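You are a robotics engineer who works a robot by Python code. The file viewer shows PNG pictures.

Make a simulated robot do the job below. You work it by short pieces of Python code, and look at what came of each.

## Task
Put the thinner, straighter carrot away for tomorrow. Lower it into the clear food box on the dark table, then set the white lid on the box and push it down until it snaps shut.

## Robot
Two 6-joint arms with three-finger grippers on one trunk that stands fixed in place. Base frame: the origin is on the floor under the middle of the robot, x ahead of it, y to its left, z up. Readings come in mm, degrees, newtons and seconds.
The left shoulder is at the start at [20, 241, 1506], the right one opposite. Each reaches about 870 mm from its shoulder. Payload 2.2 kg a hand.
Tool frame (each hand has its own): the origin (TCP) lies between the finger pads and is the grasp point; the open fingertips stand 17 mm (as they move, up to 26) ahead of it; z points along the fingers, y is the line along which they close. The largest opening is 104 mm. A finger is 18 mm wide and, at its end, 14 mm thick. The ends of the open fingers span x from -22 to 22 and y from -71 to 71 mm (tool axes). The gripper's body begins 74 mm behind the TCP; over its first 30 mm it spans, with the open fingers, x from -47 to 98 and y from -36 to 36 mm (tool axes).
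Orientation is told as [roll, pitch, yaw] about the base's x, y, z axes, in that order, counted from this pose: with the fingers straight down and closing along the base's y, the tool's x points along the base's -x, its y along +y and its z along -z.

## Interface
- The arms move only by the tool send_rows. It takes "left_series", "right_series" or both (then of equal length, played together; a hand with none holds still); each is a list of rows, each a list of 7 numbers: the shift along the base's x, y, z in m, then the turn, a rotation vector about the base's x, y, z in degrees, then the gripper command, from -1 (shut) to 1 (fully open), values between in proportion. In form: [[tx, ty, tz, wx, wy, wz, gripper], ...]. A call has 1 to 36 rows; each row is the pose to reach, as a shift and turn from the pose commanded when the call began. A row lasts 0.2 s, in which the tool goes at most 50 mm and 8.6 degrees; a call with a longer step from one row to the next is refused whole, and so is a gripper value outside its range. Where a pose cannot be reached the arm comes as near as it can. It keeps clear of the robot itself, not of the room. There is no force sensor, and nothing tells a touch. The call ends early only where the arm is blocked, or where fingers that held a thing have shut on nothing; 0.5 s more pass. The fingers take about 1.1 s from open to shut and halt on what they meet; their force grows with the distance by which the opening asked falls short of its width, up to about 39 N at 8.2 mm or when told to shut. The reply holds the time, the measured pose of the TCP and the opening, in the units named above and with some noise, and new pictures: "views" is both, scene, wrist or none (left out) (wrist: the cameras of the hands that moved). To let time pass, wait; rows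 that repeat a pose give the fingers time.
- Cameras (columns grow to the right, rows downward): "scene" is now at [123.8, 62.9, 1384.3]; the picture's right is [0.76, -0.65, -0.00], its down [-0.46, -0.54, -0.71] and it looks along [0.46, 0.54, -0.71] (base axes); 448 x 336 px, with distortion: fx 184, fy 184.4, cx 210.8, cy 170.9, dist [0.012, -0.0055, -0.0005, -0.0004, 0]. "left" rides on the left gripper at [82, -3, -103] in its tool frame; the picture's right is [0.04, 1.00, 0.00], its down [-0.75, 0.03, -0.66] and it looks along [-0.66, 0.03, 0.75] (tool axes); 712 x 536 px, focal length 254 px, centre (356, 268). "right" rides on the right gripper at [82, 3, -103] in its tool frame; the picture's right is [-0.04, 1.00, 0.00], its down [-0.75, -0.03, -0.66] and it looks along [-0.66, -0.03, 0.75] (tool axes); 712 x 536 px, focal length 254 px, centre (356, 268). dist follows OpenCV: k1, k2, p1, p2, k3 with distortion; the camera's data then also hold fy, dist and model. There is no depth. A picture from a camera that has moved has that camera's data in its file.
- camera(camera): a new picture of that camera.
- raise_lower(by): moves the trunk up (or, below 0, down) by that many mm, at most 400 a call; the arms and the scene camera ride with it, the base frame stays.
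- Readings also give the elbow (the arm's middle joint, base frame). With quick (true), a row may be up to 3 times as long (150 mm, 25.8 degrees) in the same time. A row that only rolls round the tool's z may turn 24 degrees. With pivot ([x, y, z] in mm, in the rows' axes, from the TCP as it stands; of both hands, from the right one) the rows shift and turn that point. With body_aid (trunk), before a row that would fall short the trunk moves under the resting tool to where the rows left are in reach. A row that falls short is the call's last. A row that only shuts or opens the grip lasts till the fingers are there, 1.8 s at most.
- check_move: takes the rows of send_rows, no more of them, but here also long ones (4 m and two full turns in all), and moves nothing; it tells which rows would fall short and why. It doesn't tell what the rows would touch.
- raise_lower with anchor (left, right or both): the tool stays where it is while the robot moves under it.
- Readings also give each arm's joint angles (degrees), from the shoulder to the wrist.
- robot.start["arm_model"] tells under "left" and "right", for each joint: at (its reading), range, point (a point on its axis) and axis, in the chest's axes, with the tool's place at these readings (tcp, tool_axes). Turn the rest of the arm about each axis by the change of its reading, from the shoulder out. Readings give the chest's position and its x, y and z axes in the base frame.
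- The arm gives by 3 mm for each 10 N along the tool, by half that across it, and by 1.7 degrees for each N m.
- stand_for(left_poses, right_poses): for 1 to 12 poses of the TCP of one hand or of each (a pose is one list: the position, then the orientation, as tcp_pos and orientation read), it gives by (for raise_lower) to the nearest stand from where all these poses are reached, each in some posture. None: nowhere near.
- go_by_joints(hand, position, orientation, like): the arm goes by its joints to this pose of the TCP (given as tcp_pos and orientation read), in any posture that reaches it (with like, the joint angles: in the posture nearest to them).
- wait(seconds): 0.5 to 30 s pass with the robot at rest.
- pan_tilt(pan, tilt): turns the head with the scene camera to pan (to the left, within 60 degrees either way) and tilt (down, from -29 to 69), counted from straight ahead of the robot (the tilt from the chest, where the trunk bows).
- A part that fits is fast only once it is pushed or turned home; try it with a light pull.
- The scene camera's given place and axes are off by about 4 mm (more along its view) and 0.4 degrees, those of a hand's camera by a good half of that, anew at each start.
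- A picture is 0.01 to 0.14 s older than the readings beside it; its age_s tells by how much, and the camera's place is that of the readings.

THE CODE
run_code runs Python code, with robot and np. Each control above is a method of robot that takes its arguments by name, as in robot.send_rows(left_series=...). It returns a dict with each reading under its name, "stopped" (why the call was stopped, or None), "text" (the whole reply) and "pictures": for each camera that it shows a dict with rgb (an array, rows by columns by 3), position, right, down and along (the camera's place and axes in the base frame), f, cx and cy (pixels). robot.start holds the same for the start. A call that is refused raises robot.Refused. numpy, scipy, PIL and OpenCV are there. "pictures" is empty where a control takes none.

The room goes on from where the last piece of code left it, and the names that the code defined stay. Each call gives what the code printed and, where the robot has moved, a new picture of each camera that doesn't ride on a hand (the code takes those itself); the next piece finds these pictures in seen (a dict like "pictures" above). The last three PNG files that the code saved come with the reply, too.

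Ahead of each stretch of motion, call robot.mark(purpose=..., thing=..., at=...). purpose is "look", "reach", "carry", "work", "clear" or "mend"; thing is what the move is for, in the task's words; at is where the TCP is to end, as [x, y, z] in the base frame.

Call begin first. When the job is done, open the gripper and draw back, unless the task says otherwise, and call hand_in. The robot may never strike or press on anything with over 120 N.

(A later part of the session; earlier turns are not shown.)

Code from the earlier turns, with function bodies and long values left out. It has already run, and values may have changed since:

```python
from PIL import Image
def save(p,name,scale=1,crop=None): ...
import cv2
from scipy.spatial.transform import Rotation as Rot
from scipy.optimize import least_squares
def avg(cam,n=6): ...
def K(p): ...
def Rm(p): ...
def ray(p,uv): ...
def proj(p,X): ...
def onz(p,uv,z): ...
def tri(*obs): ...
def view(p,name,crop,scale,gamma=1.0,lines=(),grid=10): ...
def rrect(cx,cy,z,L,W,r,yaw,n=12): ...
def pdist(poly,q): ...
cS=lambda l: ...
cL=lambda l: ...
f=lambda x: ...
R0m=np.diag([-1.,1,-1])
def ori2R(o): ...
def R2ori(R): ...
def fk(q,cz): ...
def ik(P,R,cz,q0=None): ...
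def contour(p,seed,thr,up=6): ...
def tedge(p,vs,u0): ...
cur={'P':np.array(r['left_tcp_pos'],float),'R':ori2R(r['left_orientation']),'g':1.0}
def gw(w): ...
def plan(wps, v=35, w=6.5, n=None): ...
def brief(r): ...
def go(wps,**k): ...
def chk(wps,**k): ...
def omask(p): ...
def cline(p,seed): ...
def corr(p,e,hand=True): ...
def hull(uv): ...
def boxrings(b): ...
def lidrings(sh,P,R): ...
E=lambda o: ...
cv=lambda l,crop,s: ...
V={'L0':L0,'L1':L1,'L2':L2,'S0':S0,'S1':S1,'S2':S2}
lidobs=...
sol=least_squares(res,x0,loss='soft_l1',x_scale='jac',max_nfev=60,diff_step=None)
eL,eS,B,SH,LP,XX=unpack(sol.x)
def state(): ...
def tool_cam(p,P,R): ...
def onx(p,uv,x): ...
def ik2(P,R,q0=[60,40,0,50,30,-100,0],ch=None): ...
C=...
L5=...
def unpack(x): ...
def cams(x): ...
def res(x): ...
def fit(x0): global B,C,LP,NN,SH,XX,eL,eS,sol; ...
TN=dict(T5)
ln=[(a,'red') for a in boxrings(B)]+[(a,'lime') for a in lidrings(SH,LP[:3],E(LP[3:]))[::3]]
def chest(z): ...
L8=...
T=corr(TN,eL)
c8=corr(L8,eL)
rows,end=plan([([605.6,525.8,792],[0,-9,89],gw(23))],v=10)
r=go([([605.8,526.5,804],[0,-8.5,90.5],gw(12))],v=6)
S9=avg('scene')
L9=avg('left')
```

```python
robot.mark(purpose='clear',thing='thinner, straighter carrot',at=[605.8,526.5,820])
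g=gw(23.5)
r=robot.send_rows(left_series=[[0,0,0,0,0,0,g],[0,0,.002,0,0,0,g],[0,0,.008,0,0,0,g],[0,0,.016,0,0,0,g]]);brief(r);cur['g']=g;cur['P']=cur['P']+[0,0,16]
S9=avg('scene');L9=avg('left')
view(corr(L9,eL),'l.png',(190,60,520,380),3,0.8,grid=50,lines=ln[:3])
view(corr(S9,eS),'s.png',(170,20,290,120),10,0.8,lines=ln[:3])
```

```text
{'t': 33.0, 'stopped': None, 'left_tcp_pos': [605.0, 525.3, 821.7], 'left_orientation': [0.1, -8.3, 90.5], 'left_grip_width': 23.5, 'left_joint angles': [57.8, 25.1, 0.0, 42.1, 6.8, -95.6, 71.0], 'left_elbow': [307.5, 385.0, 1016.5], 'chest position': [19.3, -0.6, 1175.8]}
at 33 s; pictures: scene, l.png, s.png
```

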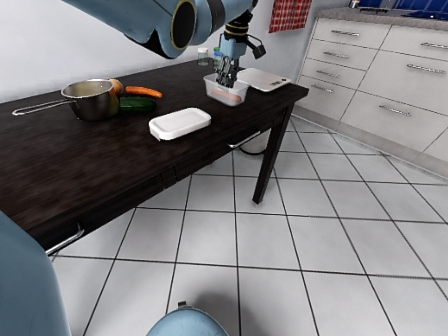

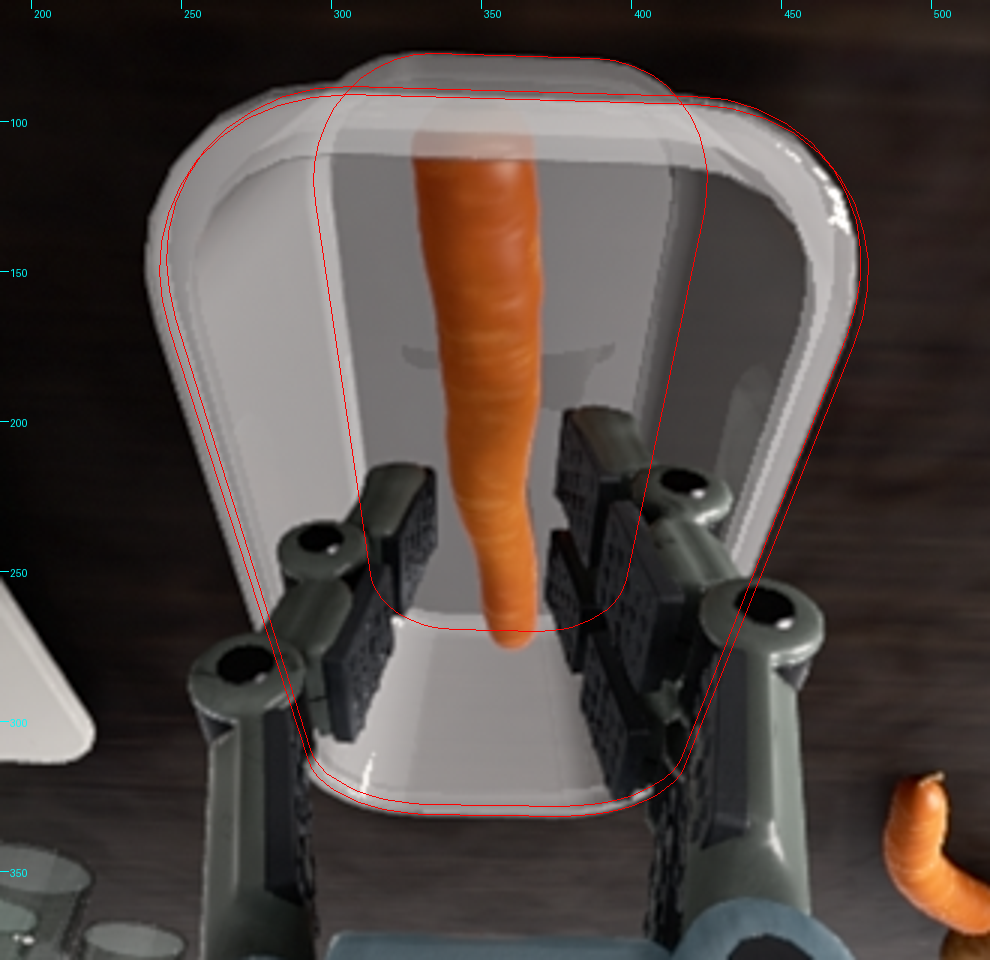

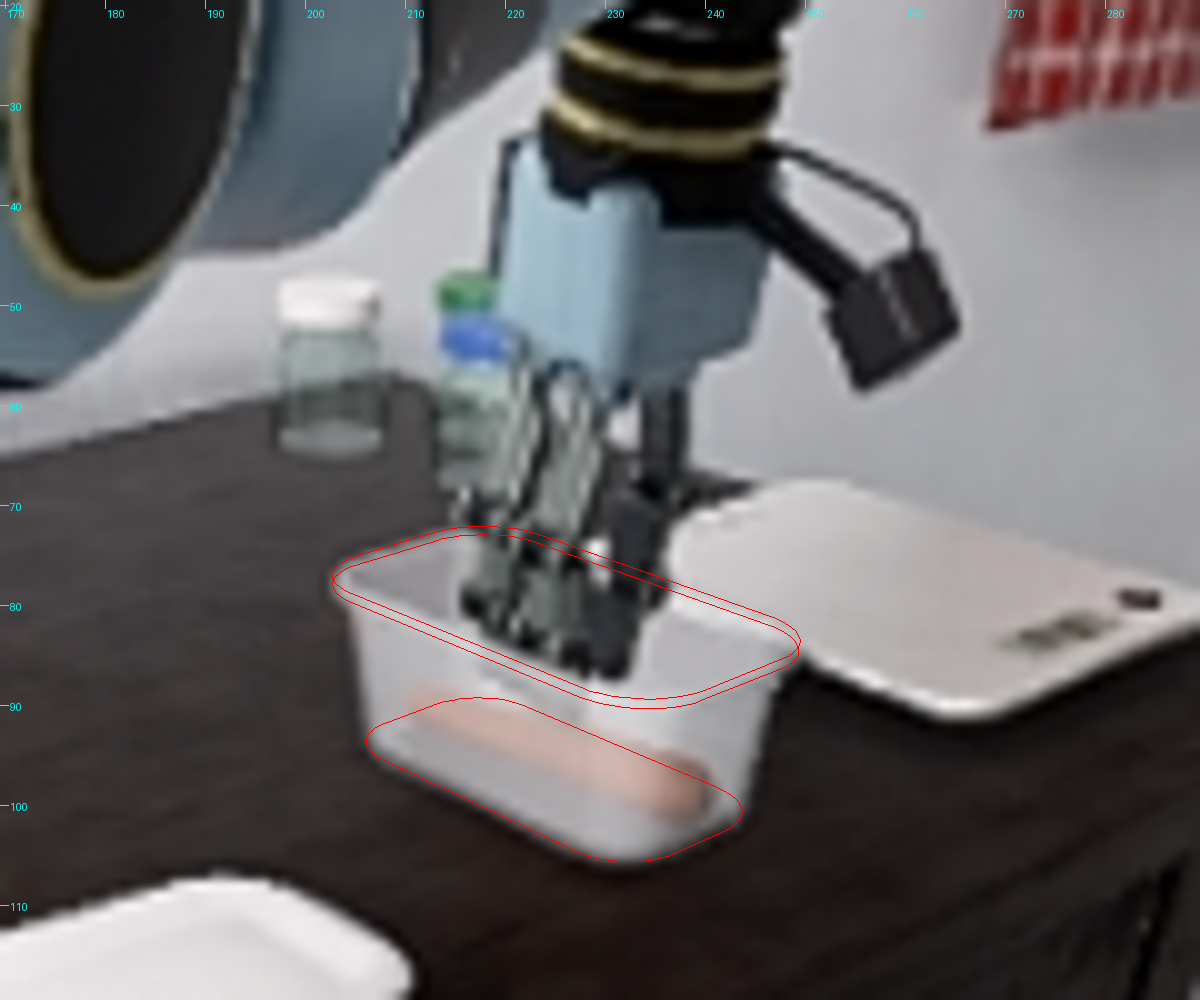

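```python
L10=L9;S10=S9;r10=r
wp=[([605,526,856],[0,-8,90],gw(23.5)),([565,518,872],[0,-6,72],gw(40)),([450,492,858],[0,0,22],1),([381.5,479,822],[0,3,-.2],1)]
rows,_=plan(wp);c=robot.check_move(left_series=rows);print(len(rows),c['text']);print(np.array(rows[:7])*[1000,1000,1000,1,1,1,1])
if 'every row' in c['text']:
    robot.mark(purpose='reach',thing='white lid',at=[380,479,782])
    r=go(wp)
    r11=r;S11=avg('scene');L11=avg('left')
    view(corr(L11,eL),'l.png',(0,0,712,536),2,1.2,grid=50,lines=ln)
    view(corr(S11,eS),'s.png',(130,45,270,150),9,0.8,lines=ln)
for uv in[(246,220),(244.5,247),(243.5,252),(244.5,287)]:print(onx(T,uv,9))
for uv in[(311,214),(301,239)]:print(onx(T,uv,9))
```

```text
20 every row is in reach
[[ -0.12  -0.08  15.98  -0.16  -0.    -0.08  -0.55]
 [ -0.58  -0.37  32.92  -0.4   -0.    -0.36  -0.55]
 [ -2.85  -1.05  40.33  -0.75   0.01  -1.49  -0.54]
 [-11.41  -2.78  46.04  -1.24   0.08  -5.39  -0.47]
 [-25.09  -5.4   50.22  -1.82   0.2  -11.51  -0.36]
 [-39.77  -8.29  51.99  -2.43   0.37 -18.04  -0.24]
 [-52.64 -11.05  51.82  -3.05   0.6  -23.81  -0.11]]
{'t': 37.5, 'stopped': None, 'left_tcp_pos': [381.8, 479.8, 823.5], 'left_orientation': [-0.1, 3.0, -0.4], 'left_grip_width': 103.1, 'left_joint angles': [7.8, 55.8, 0.0, 105.2, 58.4, -105.0, 12.8], 'left_elbow': [83.9, 523.6, 988.6], 'chest position': [18.5, 0.2, 1176.8]}
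[  9.   -60.14  17.96]
[  9.   -52.77  -6.64]
[  9.   -51.94 -10.52]
[  9.   -43.98 -33.07]
[  9.   -25.76  27.16]
[  9.   -27.27   1.6 ]
at 37 s; pictures: scene, l.png, s.png
```

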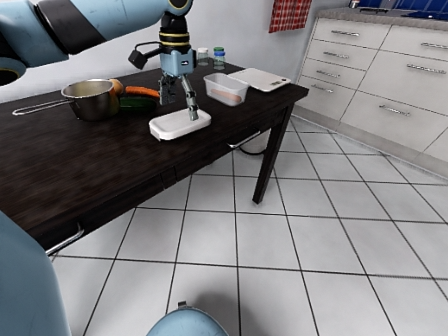

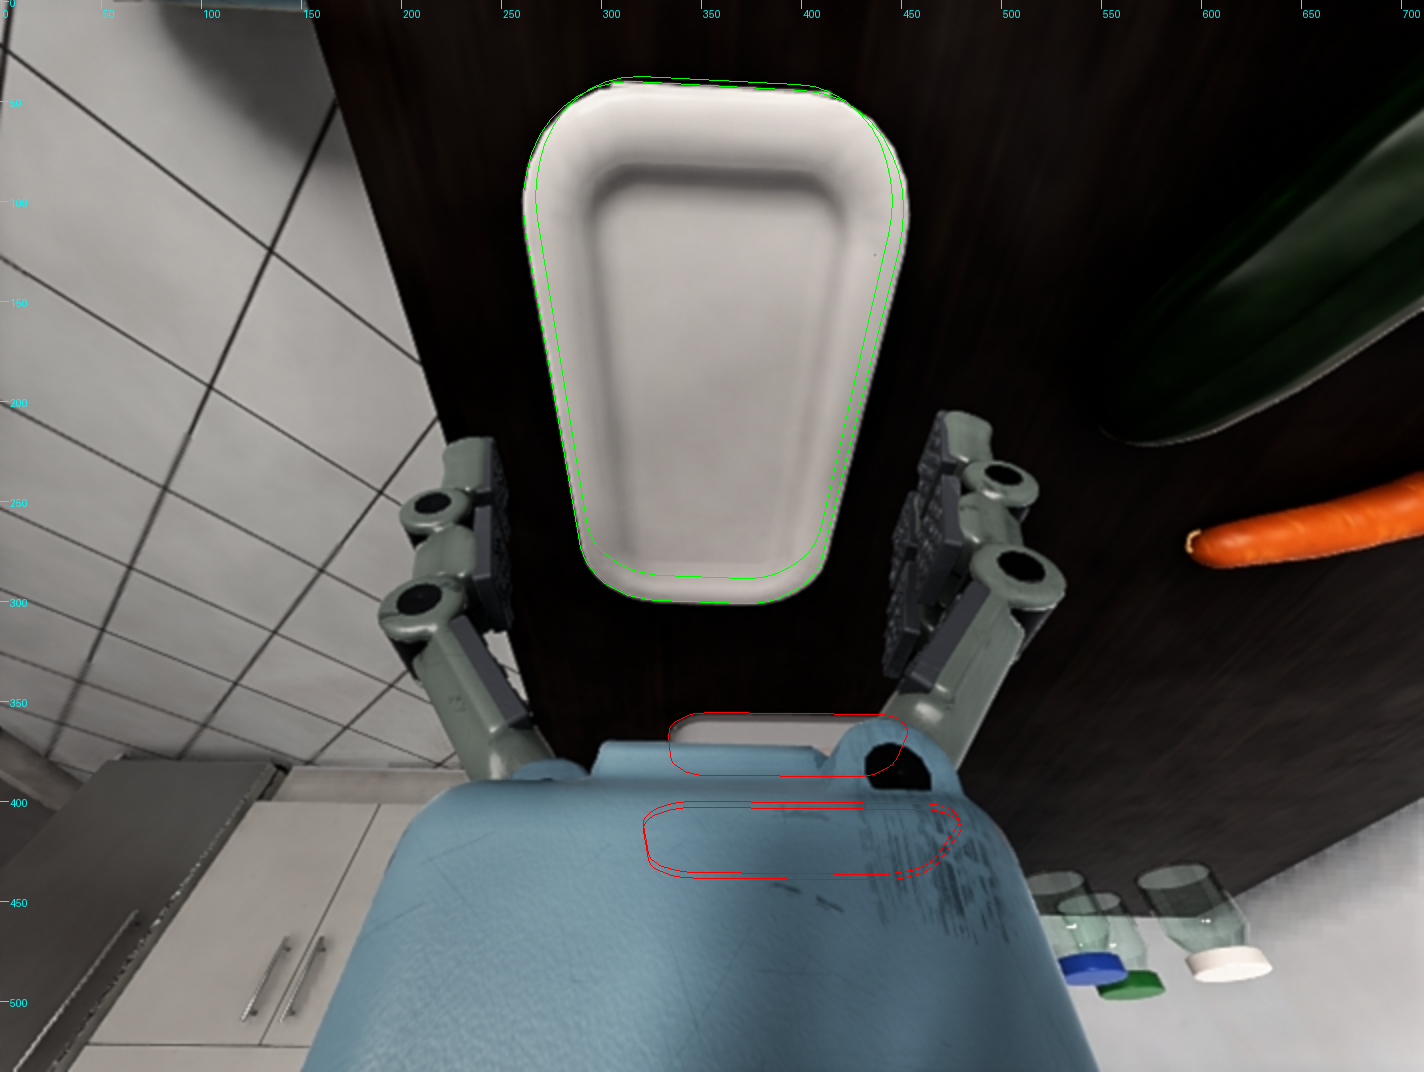

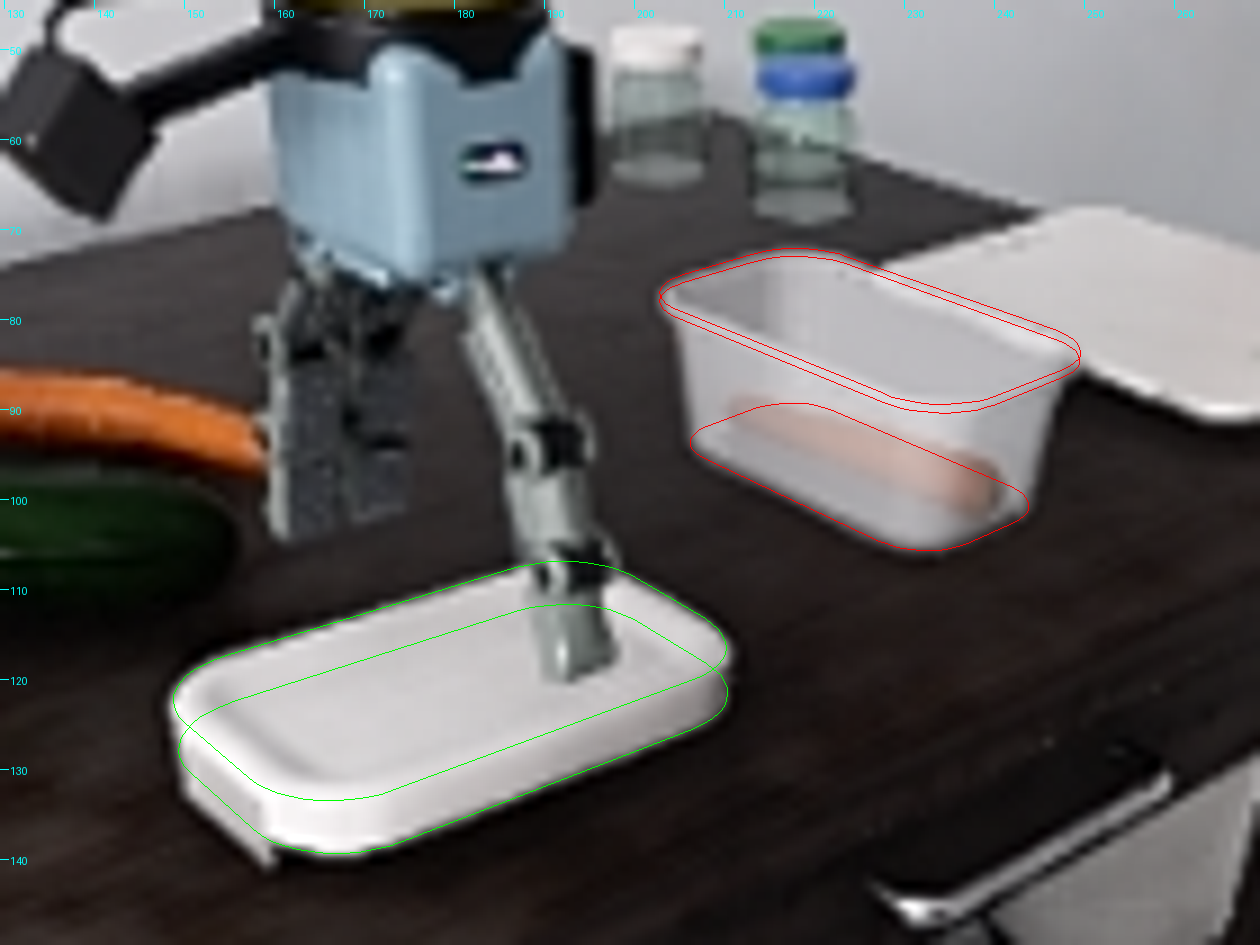

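```python
c=contour(L11,(350,200),95);c=c[~((c[:,1]<52)&(c[:,0]>300)&(c[:,0]<420))][::45]
V['L11']=L11;lidobs['L11']=c
x0=np.r_[sol.x,np.zeros(6)]
_res=res
def res(x):
    o=_res(x);n=len(V)*6;o[12:12+n]*=np.tile([.5,.5,.5,.8,.8,.8],len(V));return o
fit(x0)
ln=[(a,'red') for a in boxrings(B)]+[(a,'lime') for a in lidrings(SH,LP[:3],E(LP[3:]))[::3]]
T=corr(TN,eL)
def cam2tool(c):
    R=Rm(c).T@Rm(T);return c['position']-R@T['position'],R
P,R=cam2tool(C['L11']);print('tool',P,R2ori(R),'lid in tool',(LP[:3]-P)@R,(LP[:3]+E(LP[3:])@[0,0,SH[3]]-P)@R,cur)
view(C['L11'],'l.png',(240,20,480,320),4,1.6,grid=50,lines=ln[3:])
```

```text
[ 0.75 -0.56 -1.39 -0.07  0.17  0.11]
[ 1.31 -1.01 12.38  0.02 -0.33 -0.03]
[605.5  534.18  91.53 759.14 816.73 163.48  91.04  27.01 145.87  72.63  23.36   2.91]
[169.63  98.23  30.09  16.43   0.74]
[379.72 478.33 761.9    0.24   3.19  -0.12]
[[488.2  719.55 765.88]
 [618.46 702.75 763.09]
 [916.45 380.82 757.28]
 [819.08 647.92 775.41]
 [432.33 679.   768.96]
 [790.64 484.02 775.83]
 [773.44 545.9  774.92]]
[[-0.53 -0.78  0.99 -0.    0.05 -0.01]
 [ 0.02  0.91  0.05  0.01 -0.05  0.04]
 [ 0.33  0.21 -0.62 -0.02 -0.    0.03]
 [ 0.06 -0.26 -0.07 -0.04 -0.01  0.  ]
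 [-0.13  0.    0.27  0.01  0.01  0.01]
 [ 0.21  0.14 -0.05  0.03 -0.03 -0.01]
 [ 1.   -0.71  1.01 -0.02  0.03 -0.02]
 [ 0.16  0.32 -0.57  0.01 -0.01 -0.01]
 [-0.48 -0.23 -0.82  0.    0.02 -0.01]]
0.5091504914982684
[0.95 1.36 1.63 0.13 0.14 0.14 2.48 2.32 3.59 0.17 0.2  0.21 0.93 0.93 0.26 2.16 2.08 0.79 0.61 0.52 1.77 1.52 2.01 0.56 0.88 0.53 0.58 1.32 1.6
 1.08 1.02 1.98 0.44 0.32 0.2 ]
tool [382.4  479.47 822.95] [-0.12  3.01 -0.24] lid in tool [-0.53 -1.02 61.11] [-0.58 -1.12 44.68] {'P': array([381.5, 479. , 822. ]), 'R': array([[-1.  ,  0.  , -0.05],
       [ 0.  ,  1.  ,  0.  ],
       [ 0.05,  0.  , -1.  ]]), 'g': 1}
at 37 s; pictures: l.png
```

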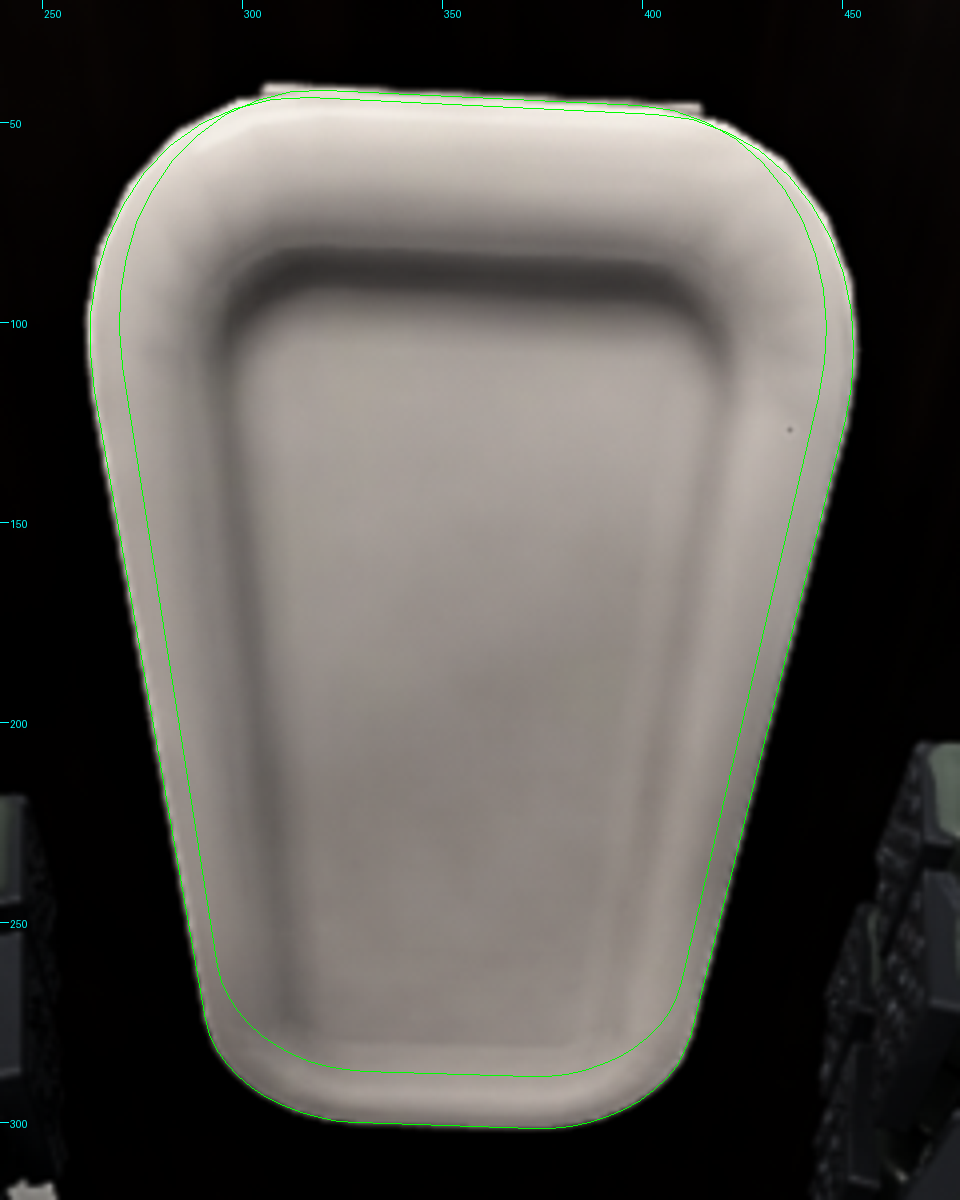

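```python
robot.mark(purpose='reach',thing='white lid',at=[380,478,782])
rows,end=plan([([379.9,477.9,781],[0.1,3,-.1],1)],v=16)
rows.append(rows[-1][:6]+[gw(85)])
r=robot.send_rows(left_series=rows);brief(r);cur.update(P=end[0],R=end[1],g=gw(85))
r12=r;S12=avg('scene');L12=avg('left')
view(corr(L12,eL),'l.png',(160,30,560,380),3,1.2,grid=50,lines=ln[3:])
view(corr(S12,eS),'s.png',(130,60,250,150),10,0.8,lines=ln[3:])
```

```text
{'t': 39.3, 'stopped': None, 'left_tcp_pos': [379.6, 478.9, 781.2], 'left_orientation': [-0.1, 3.0, -0.1], 'left_grip_width': 95.9, 'left_joint angles': [5.8, 51.0, 0.0, 102.3, 52.6, -102.3, 9.6], 'left_elbow': [74.3, 506.8, 958.9], 'chest position': [18.6, 0.1, 1176.8]}
at 39 s; pictures: scene, l.png, s.png
```

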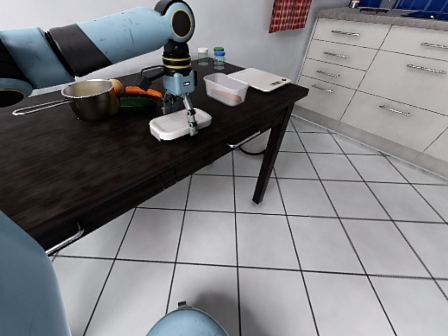

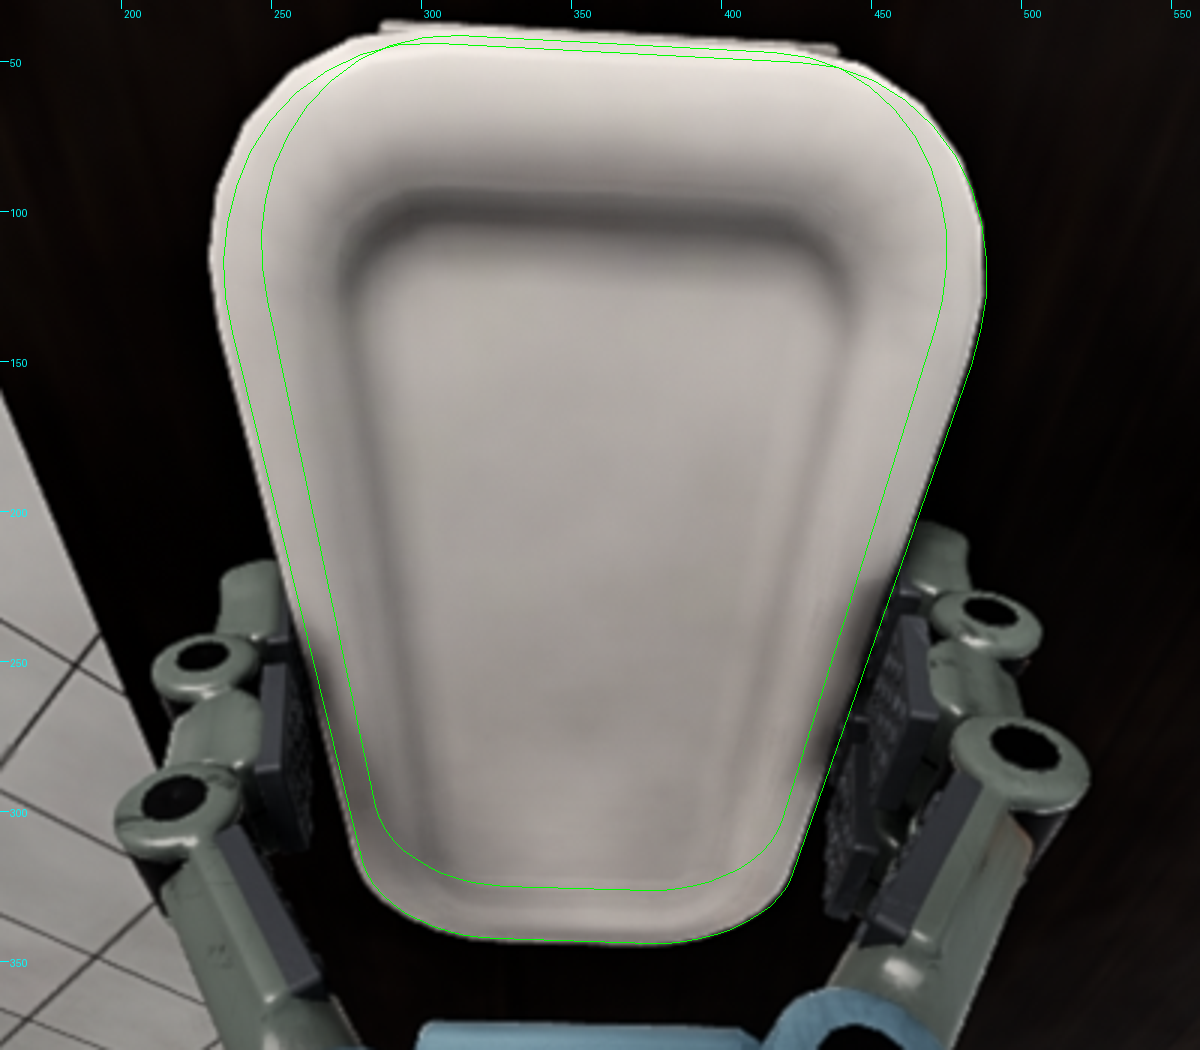

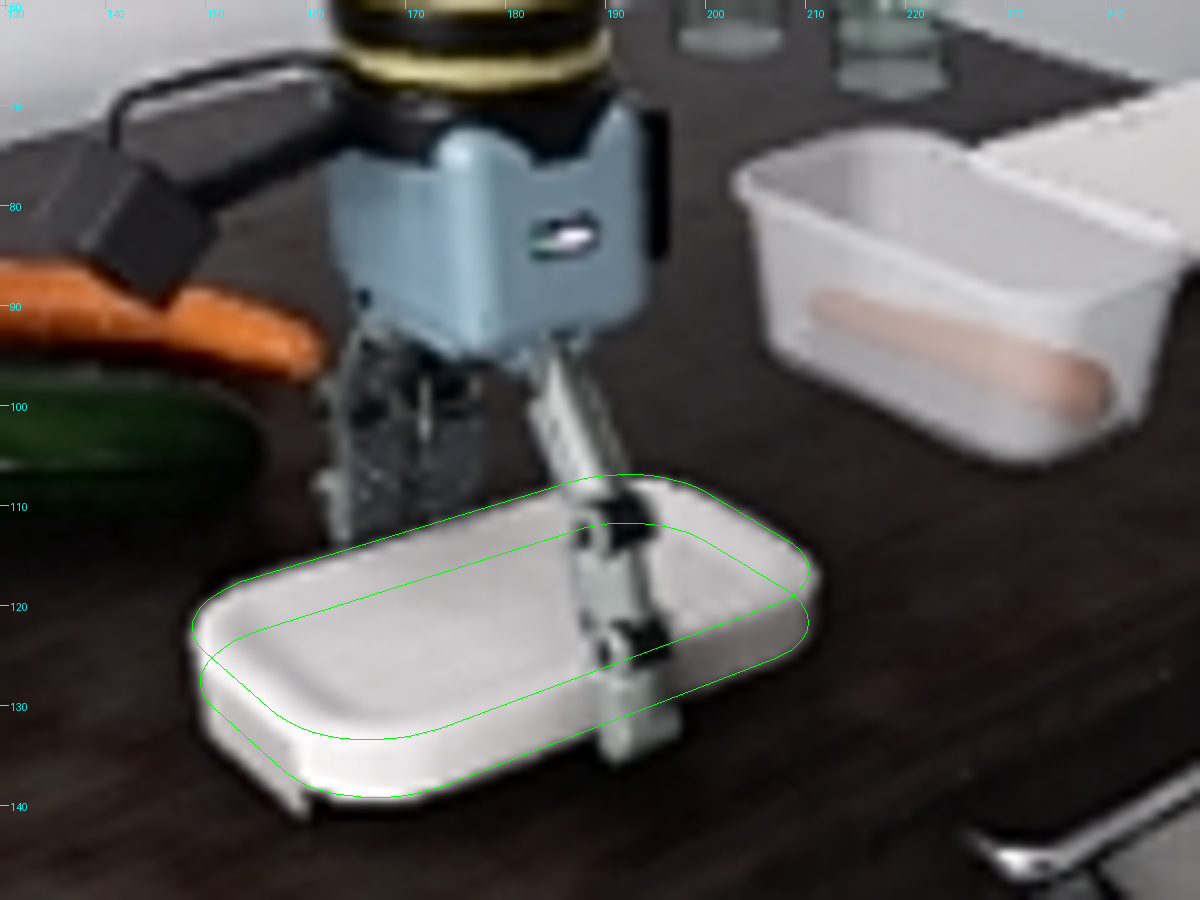

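```python
g=gw(85)
wp=[([388,480,818],[0,2.5,2],g),([465,505,860],[0,-.5,38],g),([560,528,864],[0,0,76],g),([605.5,534,855],[0,0,91.5],g)]
rows,_=plan(wp);c=robot.check_move(left_series=rows);print(len(rows),c['text'])
if 'every row' in c['text']:
    robot.mark(purpose='carry',thing='white lid',at=[605.5,534,830])
    r=go(wp)
    r13=r;S13=avg('scene');L13=avg('left')
    view(corr(L13,eL),'l.png',(0,0,712,420),2,1.0,grid=50,lines=ln[:3])
    view(corr(S13,eS),'s.png',(185,35,275,115),13,1.2,lines=ln[:3])
```

```text
20 every row is in reach
{'t': 43.7, 'stopped': None, 'left_tcp_pos': [605.7, 534.7, 854.9], 'left_orientation': [-0.2, 0.0, 91.4], 'left_grip_width': 95.9, 'left_joint angles': [64.1, 28.3, 0.0, 35.7, 13.9, -98.3, 68.5], 'left_elbow': [316.5, 403.6, 1051.6], 'chest position': [18.9, 0.0, 1176.8]}
at 44 s; pictures: scene, l.png, s.png
```

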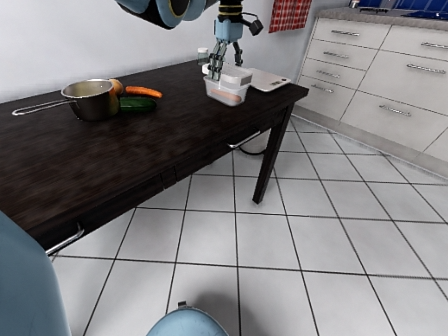

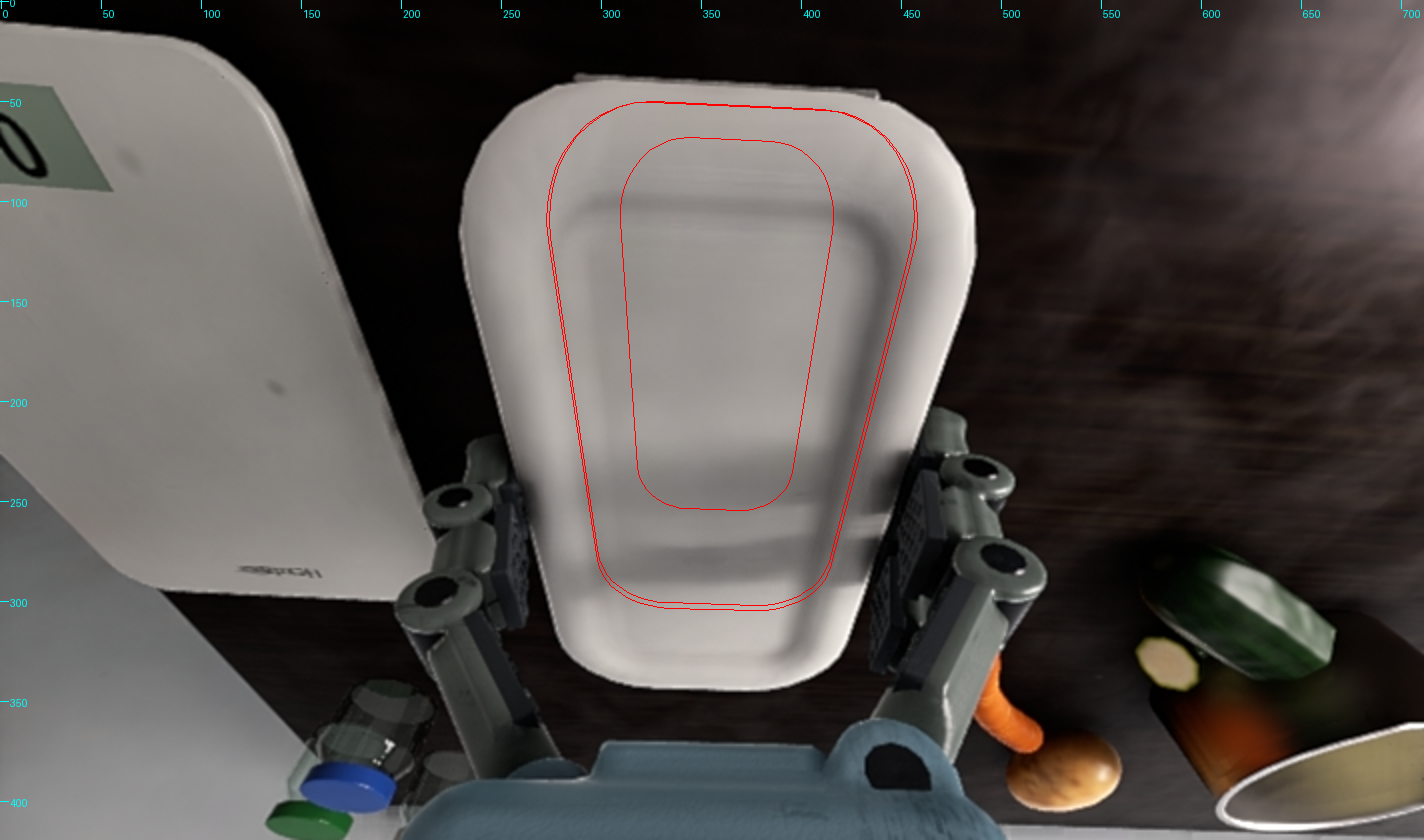

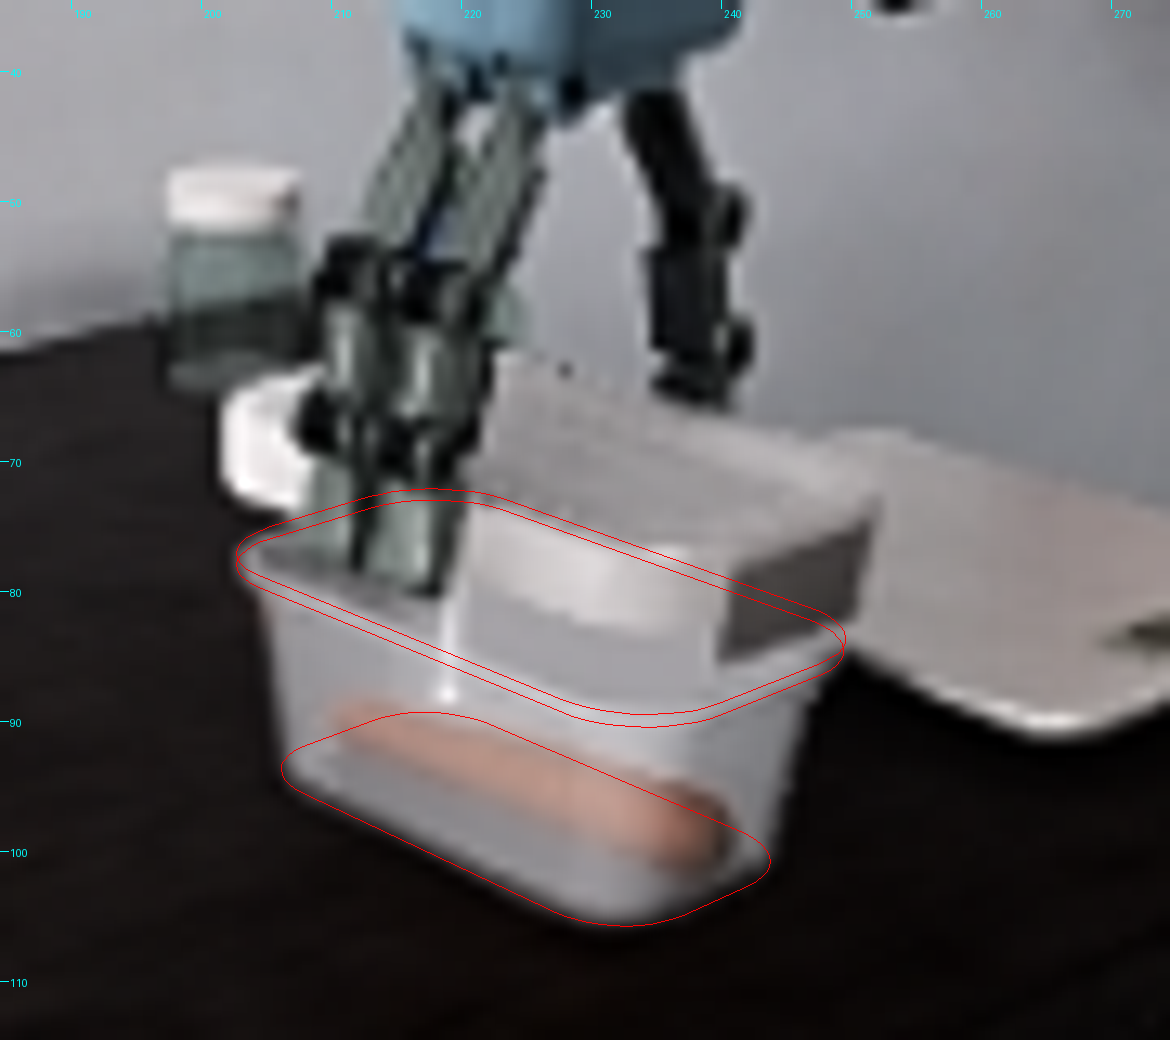

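```python
def ortho(c,x0,x1,y0,y1,z,s=.5):
    xs,ys=np.meshgrid(np.arange(x0,x1,s),np.arange(y0,y1,s))
    uv=proj(c,np.c_[xs.ravel(),ys.ravel(),np.full(xs.size,z)]).reshape(*xs.shape,2).astype('float32')
    return cv2.remap(c['rgb'].astype('float32'),uv[...,0],uv[...,1],cv2.INTER_CUBIC)
ims=[ortho(corr(p,eL),710,860,430,690,775.5) for p in(L5,L10,L13)]
Image.fromarray(np.clip(np.hstack(ims),0,255).astype('uint8')).resize((1350,780)).save('o.png')
def match(ca,cb,X,h=10,m=6,s=.25):
    a=ortho(ca,X[0]-h,X[0]+h,X[1]-h,X[1]+h,X[2],s).mean(2);b=ortho(cb,X[0]-h-m,X[0]+h+m,X[1]-h-m,X[1]+h+m,X[2],s).mean(2)
    R=cv2.matchTemplate(b,a,cv2.TM_CCOEFF_NORMED);_,mx,_,l=cv2.minMaxLoc(R);return np.array(l)*s-m,round(mx,2)
feats=[([790.6,484,775.5],7),([773.4,546,775.5],8),([819,648,775.5],16),([778,473,775.5],9),([822,475,775.5],7)]
for X,h in feats:
    print(X,match(corr(L10,eL),corr(L13,eL),X,h),match(corr(L5,eL),corr(L13,eL),X,h))
# box in L10
c10=corr(L10,eL)
def edges(c,ring,sel,w=7):
    uv=proj(c,ring);g=cv2.GaussianBlur(c['rgb'].mean(2).astype('float32'),(0,0),.6);out=[]
    cen=uv.mean(0)
    for a,b in zip(uv[:-1],uv[1:]):
        L=np.linalg.norm(b-a)
        if L<1e-3: continue
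        t=(b-a)/L;n=np.array([t[1],-t[0]]);n*=np.sign(n@(a-cen))
        for u in (np.arange(max(1,int(L/10)))+.5)/max(1,int(L/10)):
            q=a+(b-a)*u
            if not sel(q): continue
            ss=np.arange(-w,w,.1);pp=(q+ss[:,None]*n).astype('float32');v=cv2.remap(g,pp[None,:,0],pp[None,:,1],cv2.INTER_CUBIC)[0]
            d=cv2.GaussianBlur(-np.gradient(v)[None],(0,0),4)[0];k=d.argmax()
            if 5<k<len(ss)-5 and d[k]>.8: out.append(q+ss[k]*n)
    return np.array(out)
e10=edges(c10,boxrings(B)[0],lambda q:(q[1]<245 and not(295<q[0]<425)) or (q[1]>320 and 300<q[0]<390))
def fb(x,c,e):
    b=B.copy();b[[0,1,2,4]]=x;br=boxrings(b);return pdist(hull(proj(c,np.r_[br[0],br[1]])),e)
s=least_squares(fb,B[[0,1,2,4]],args=(c10,e10),loss='soft_l1',f_scale=.5);print('box in L10',s.x,len(e10),s.fun.std());B10=s.x
e5=edges(corr(L5,eL),boxrings(B)[0],lambda q:(q[1]<205) or (q[1]>285 and (325<q[0]<345 or 372<q[0]<379)))
s=least_squares(fb,B[[0,1,2,4]],args=(corr(L5,eL),e5),loss='soft_l1',f_scale=.5);print('box in L5',s.x,len(e5),s.fun.std())
# lid in tool frame
def lidtool(p,x0=[0,0,20,0,0,0]):
    t=dict(T);t['rgb']=p['rgb'];RR=lambda x:E(x[3:])@R0m
    e=edges(t,lidrings(SH,np.array(x0[:3],float),RR(x0))[1],lambda q:(q[1]<195 and not(280<q[0]<445)) or q[1]>316 and q[0]<430,w=10)
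    s=least_squares(lambda x:np.r_[pdist(hull(proj(t,np.vstack(lidrings(SH,x[:3],RR(x))))),e),x[3:5]/2.],x0,loss='soft_l1',f_scale=.5);print('lid in tool',s.x,len(e),s.fun.std());return s.x,e
x12,_=lidtool(L12);x13,e13=lidtool(L13)
P,R=cam2tool(corr(L13,eL));print('tool',P,R2ori(R),'lid',P+R@x13[:3],Rot.from_matrix(R@E(x13[3:])@R0m).as_euler('xyz',degrees=True))
view(c10,'l.png',(0,40,712,420),2,1.0,grid=50,lines=[([onz(c10,q,816)],'red') for q in e10])
t=dict(T);t['rgb']=L13['rgb'];view(t,'l2.png',(190,20,530,360),3,1.0,grid=50,lines=[(a,'lime') for a in lidrings(SH,x13[:3],E(x13[3:])@R0m)[:2]])
```

```text
[790.6, 484, 775.5] (array([ 6.  , -3.25]), 0.5) (array([3.25, 0.75]), 1.0)
[773.4, 546, 775.5] (array([0.25, 0.75]), 0.94) (array([3.25, 1.25]), 0.98)
[819, 648, 775.5] (array([0.5, 1. ]), 0.9) (array([4. , 2.5]), 0.93)
[778, 473, 775.5] (array([0.5, 6. ]), -0.12) (array([3.25, 0.5 ]), 0.97)
[822, 475, 775.5] (array([-6., -6.]), 1.0) (array([3.25, 4.75]), 0.91)
box in L10 [607.54 534.11  91.12 816.9 ] 51 0.7238577235571004
box in L5 [605.53 534.65  91.7  815.77] 49 0.7210151878238109
lid in tool [-0.48 -0.88 18.91 -0.06  0.12  0.1 ] 56 0.32646847456437594
lid in tool [-0.59 -0.85 18.82 -0.14  0.15  0.07] 56 0.2946287974164329
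tool [608.34 533.95 855.72] [-0.02 -0.08 91.39] lid [609.19 534.58 836.9 ] [ 0.12  0.07 91.32]
at 44 s; pictures: o.png, l.png, l2.png
```

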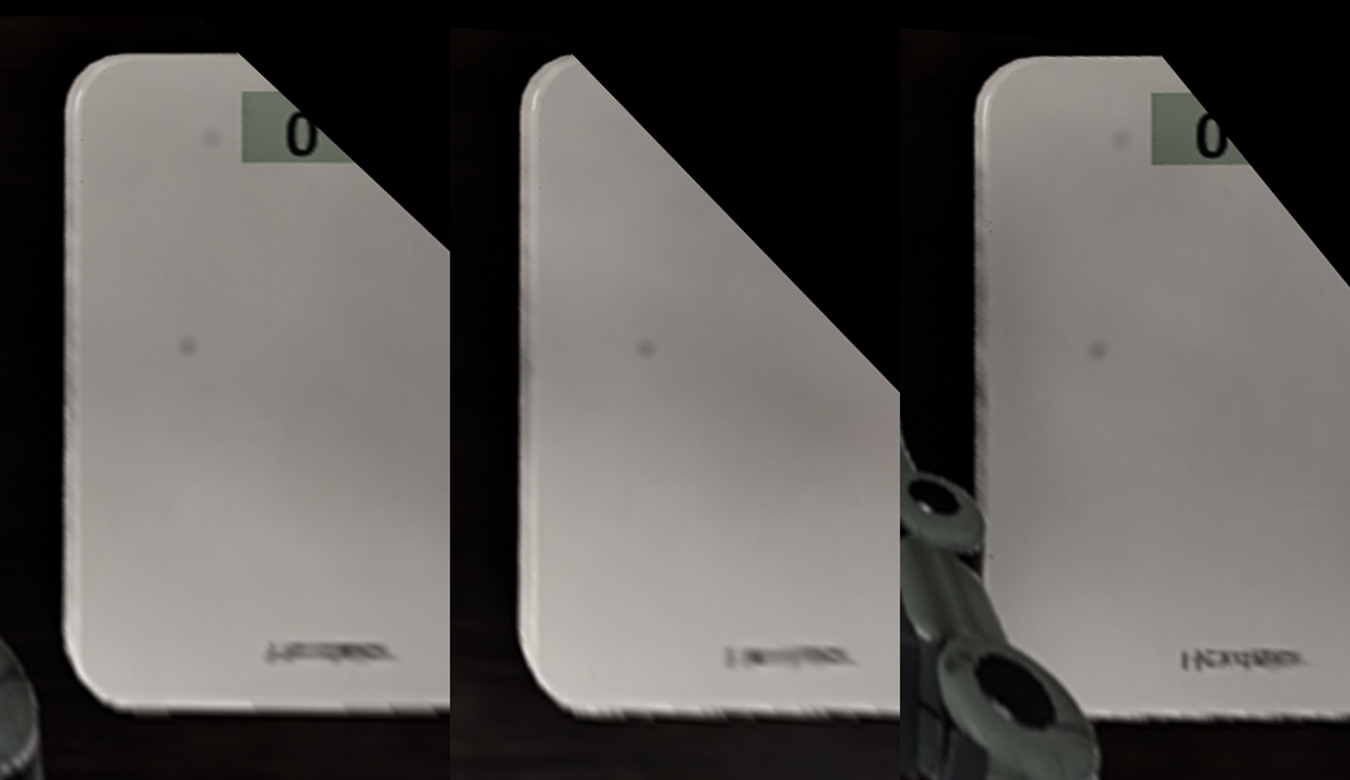

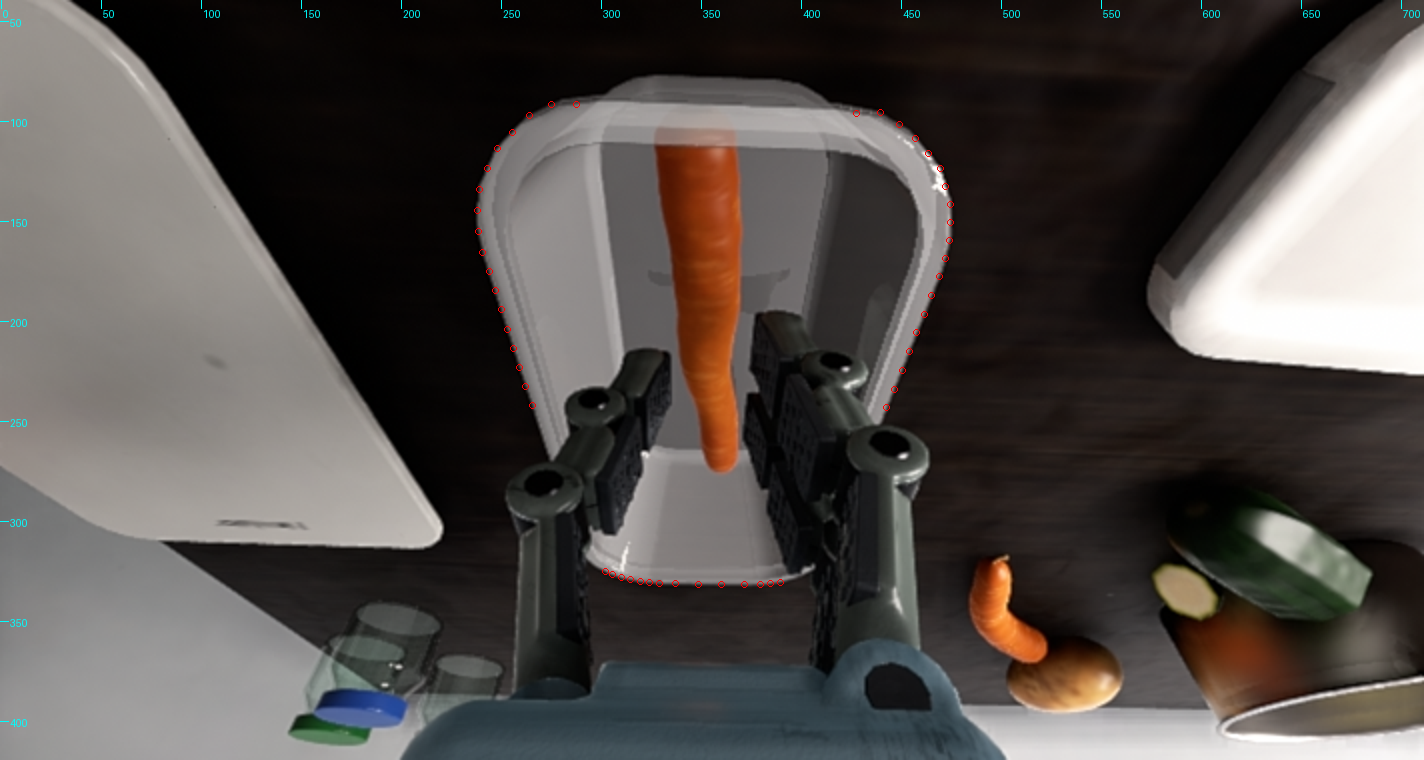

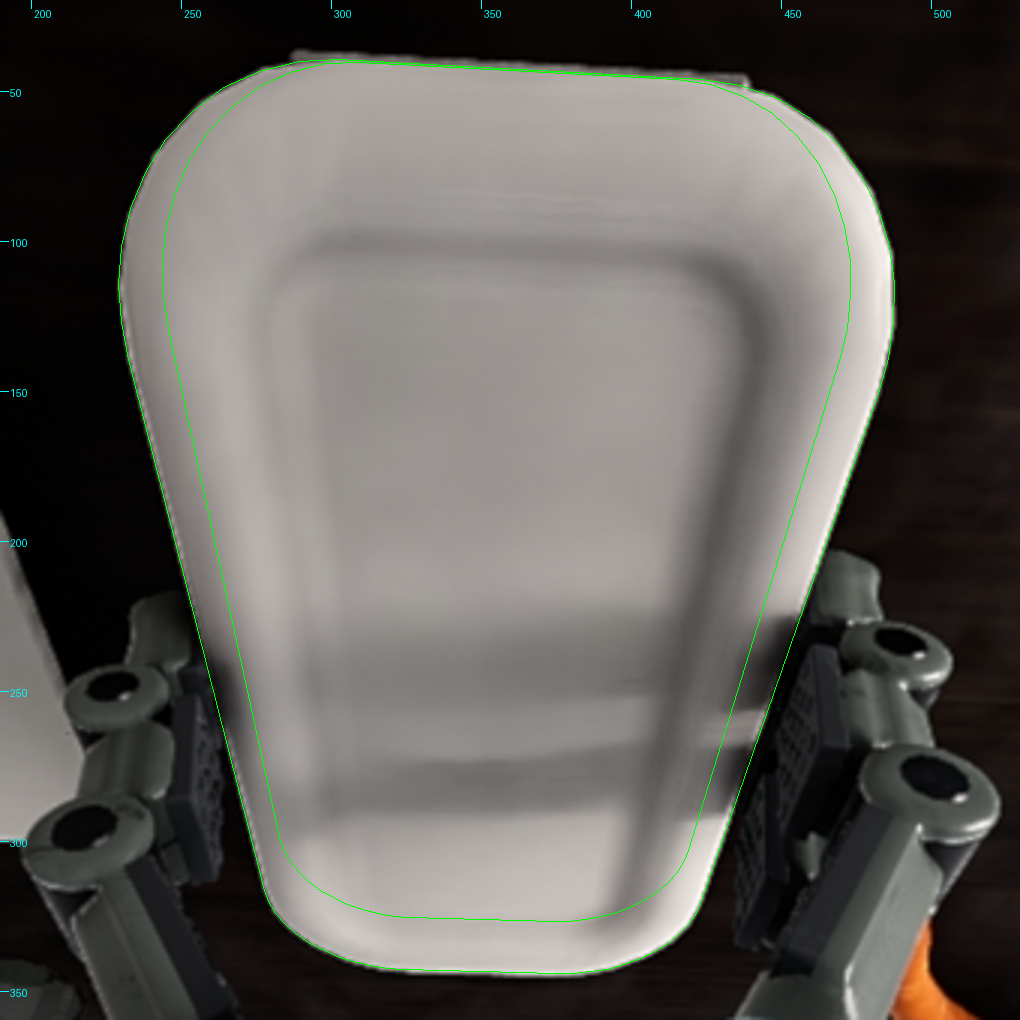

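```python
robot.mark(purpose='carry',thing='white lid',at=[604.4,534.1,829])
r=go([([604.4,534.1,829],[0,0,91.5],gw(85))],v=7)
r14=r;S14=avg('scene');L14=avg('left')
x14,_=lidtool(L14)
P,R=cam2tool(corr(L14,eL));print('tool',P,R2ori(R),'lid',P+R@x14[:3],Rot.from_matrix(R@E(x14[3:])@R0m).as_euler('xyz',degrees=True))
for X,h in feats[1:3]: print(X,match(corr(L10,eL),corr(L14,eL),X,h))
view(corr(L14,eL),'l.png',(0,0,712,420),2,1.0,grid=50)
view(corr(S14,eS),'s.png',(185,35,275,115),13,1.2)
```

```text
{'t': 45.2, 'stopped': None, 'left_tcp_pos': [606.1, 534.5, 830.3], 'left_orientation': [-0.2, -0.3, 91.3], 'left_grip_width': 95.9, 'left_joint angles': [63.0, 27.8, 0.0, 33.4, 13.8, -94.8, 68.3], 'left_elbow': [315.6, 400.7, 1043.3], 'chest position': [18.8, -0.2, 1176.8]}
lid in tool [-0.   -0.84 19.5   0.21  2.03  0.04] 56 0.3237518206708107
tool [604.92 534.08 829.53] [-0.19 -0.38 91.4 ] lid [605.82 534.24 810.03] [-0.4   1.65 91.36]
[773.4, 546, 775.5] (array([-2.5 ,  0.75]), 0.96)
[819, 648, 775.5] (array([-2.75,  0.5 ]), 0.91)
at 45 s; pictures: scene, l.png, s.png
```

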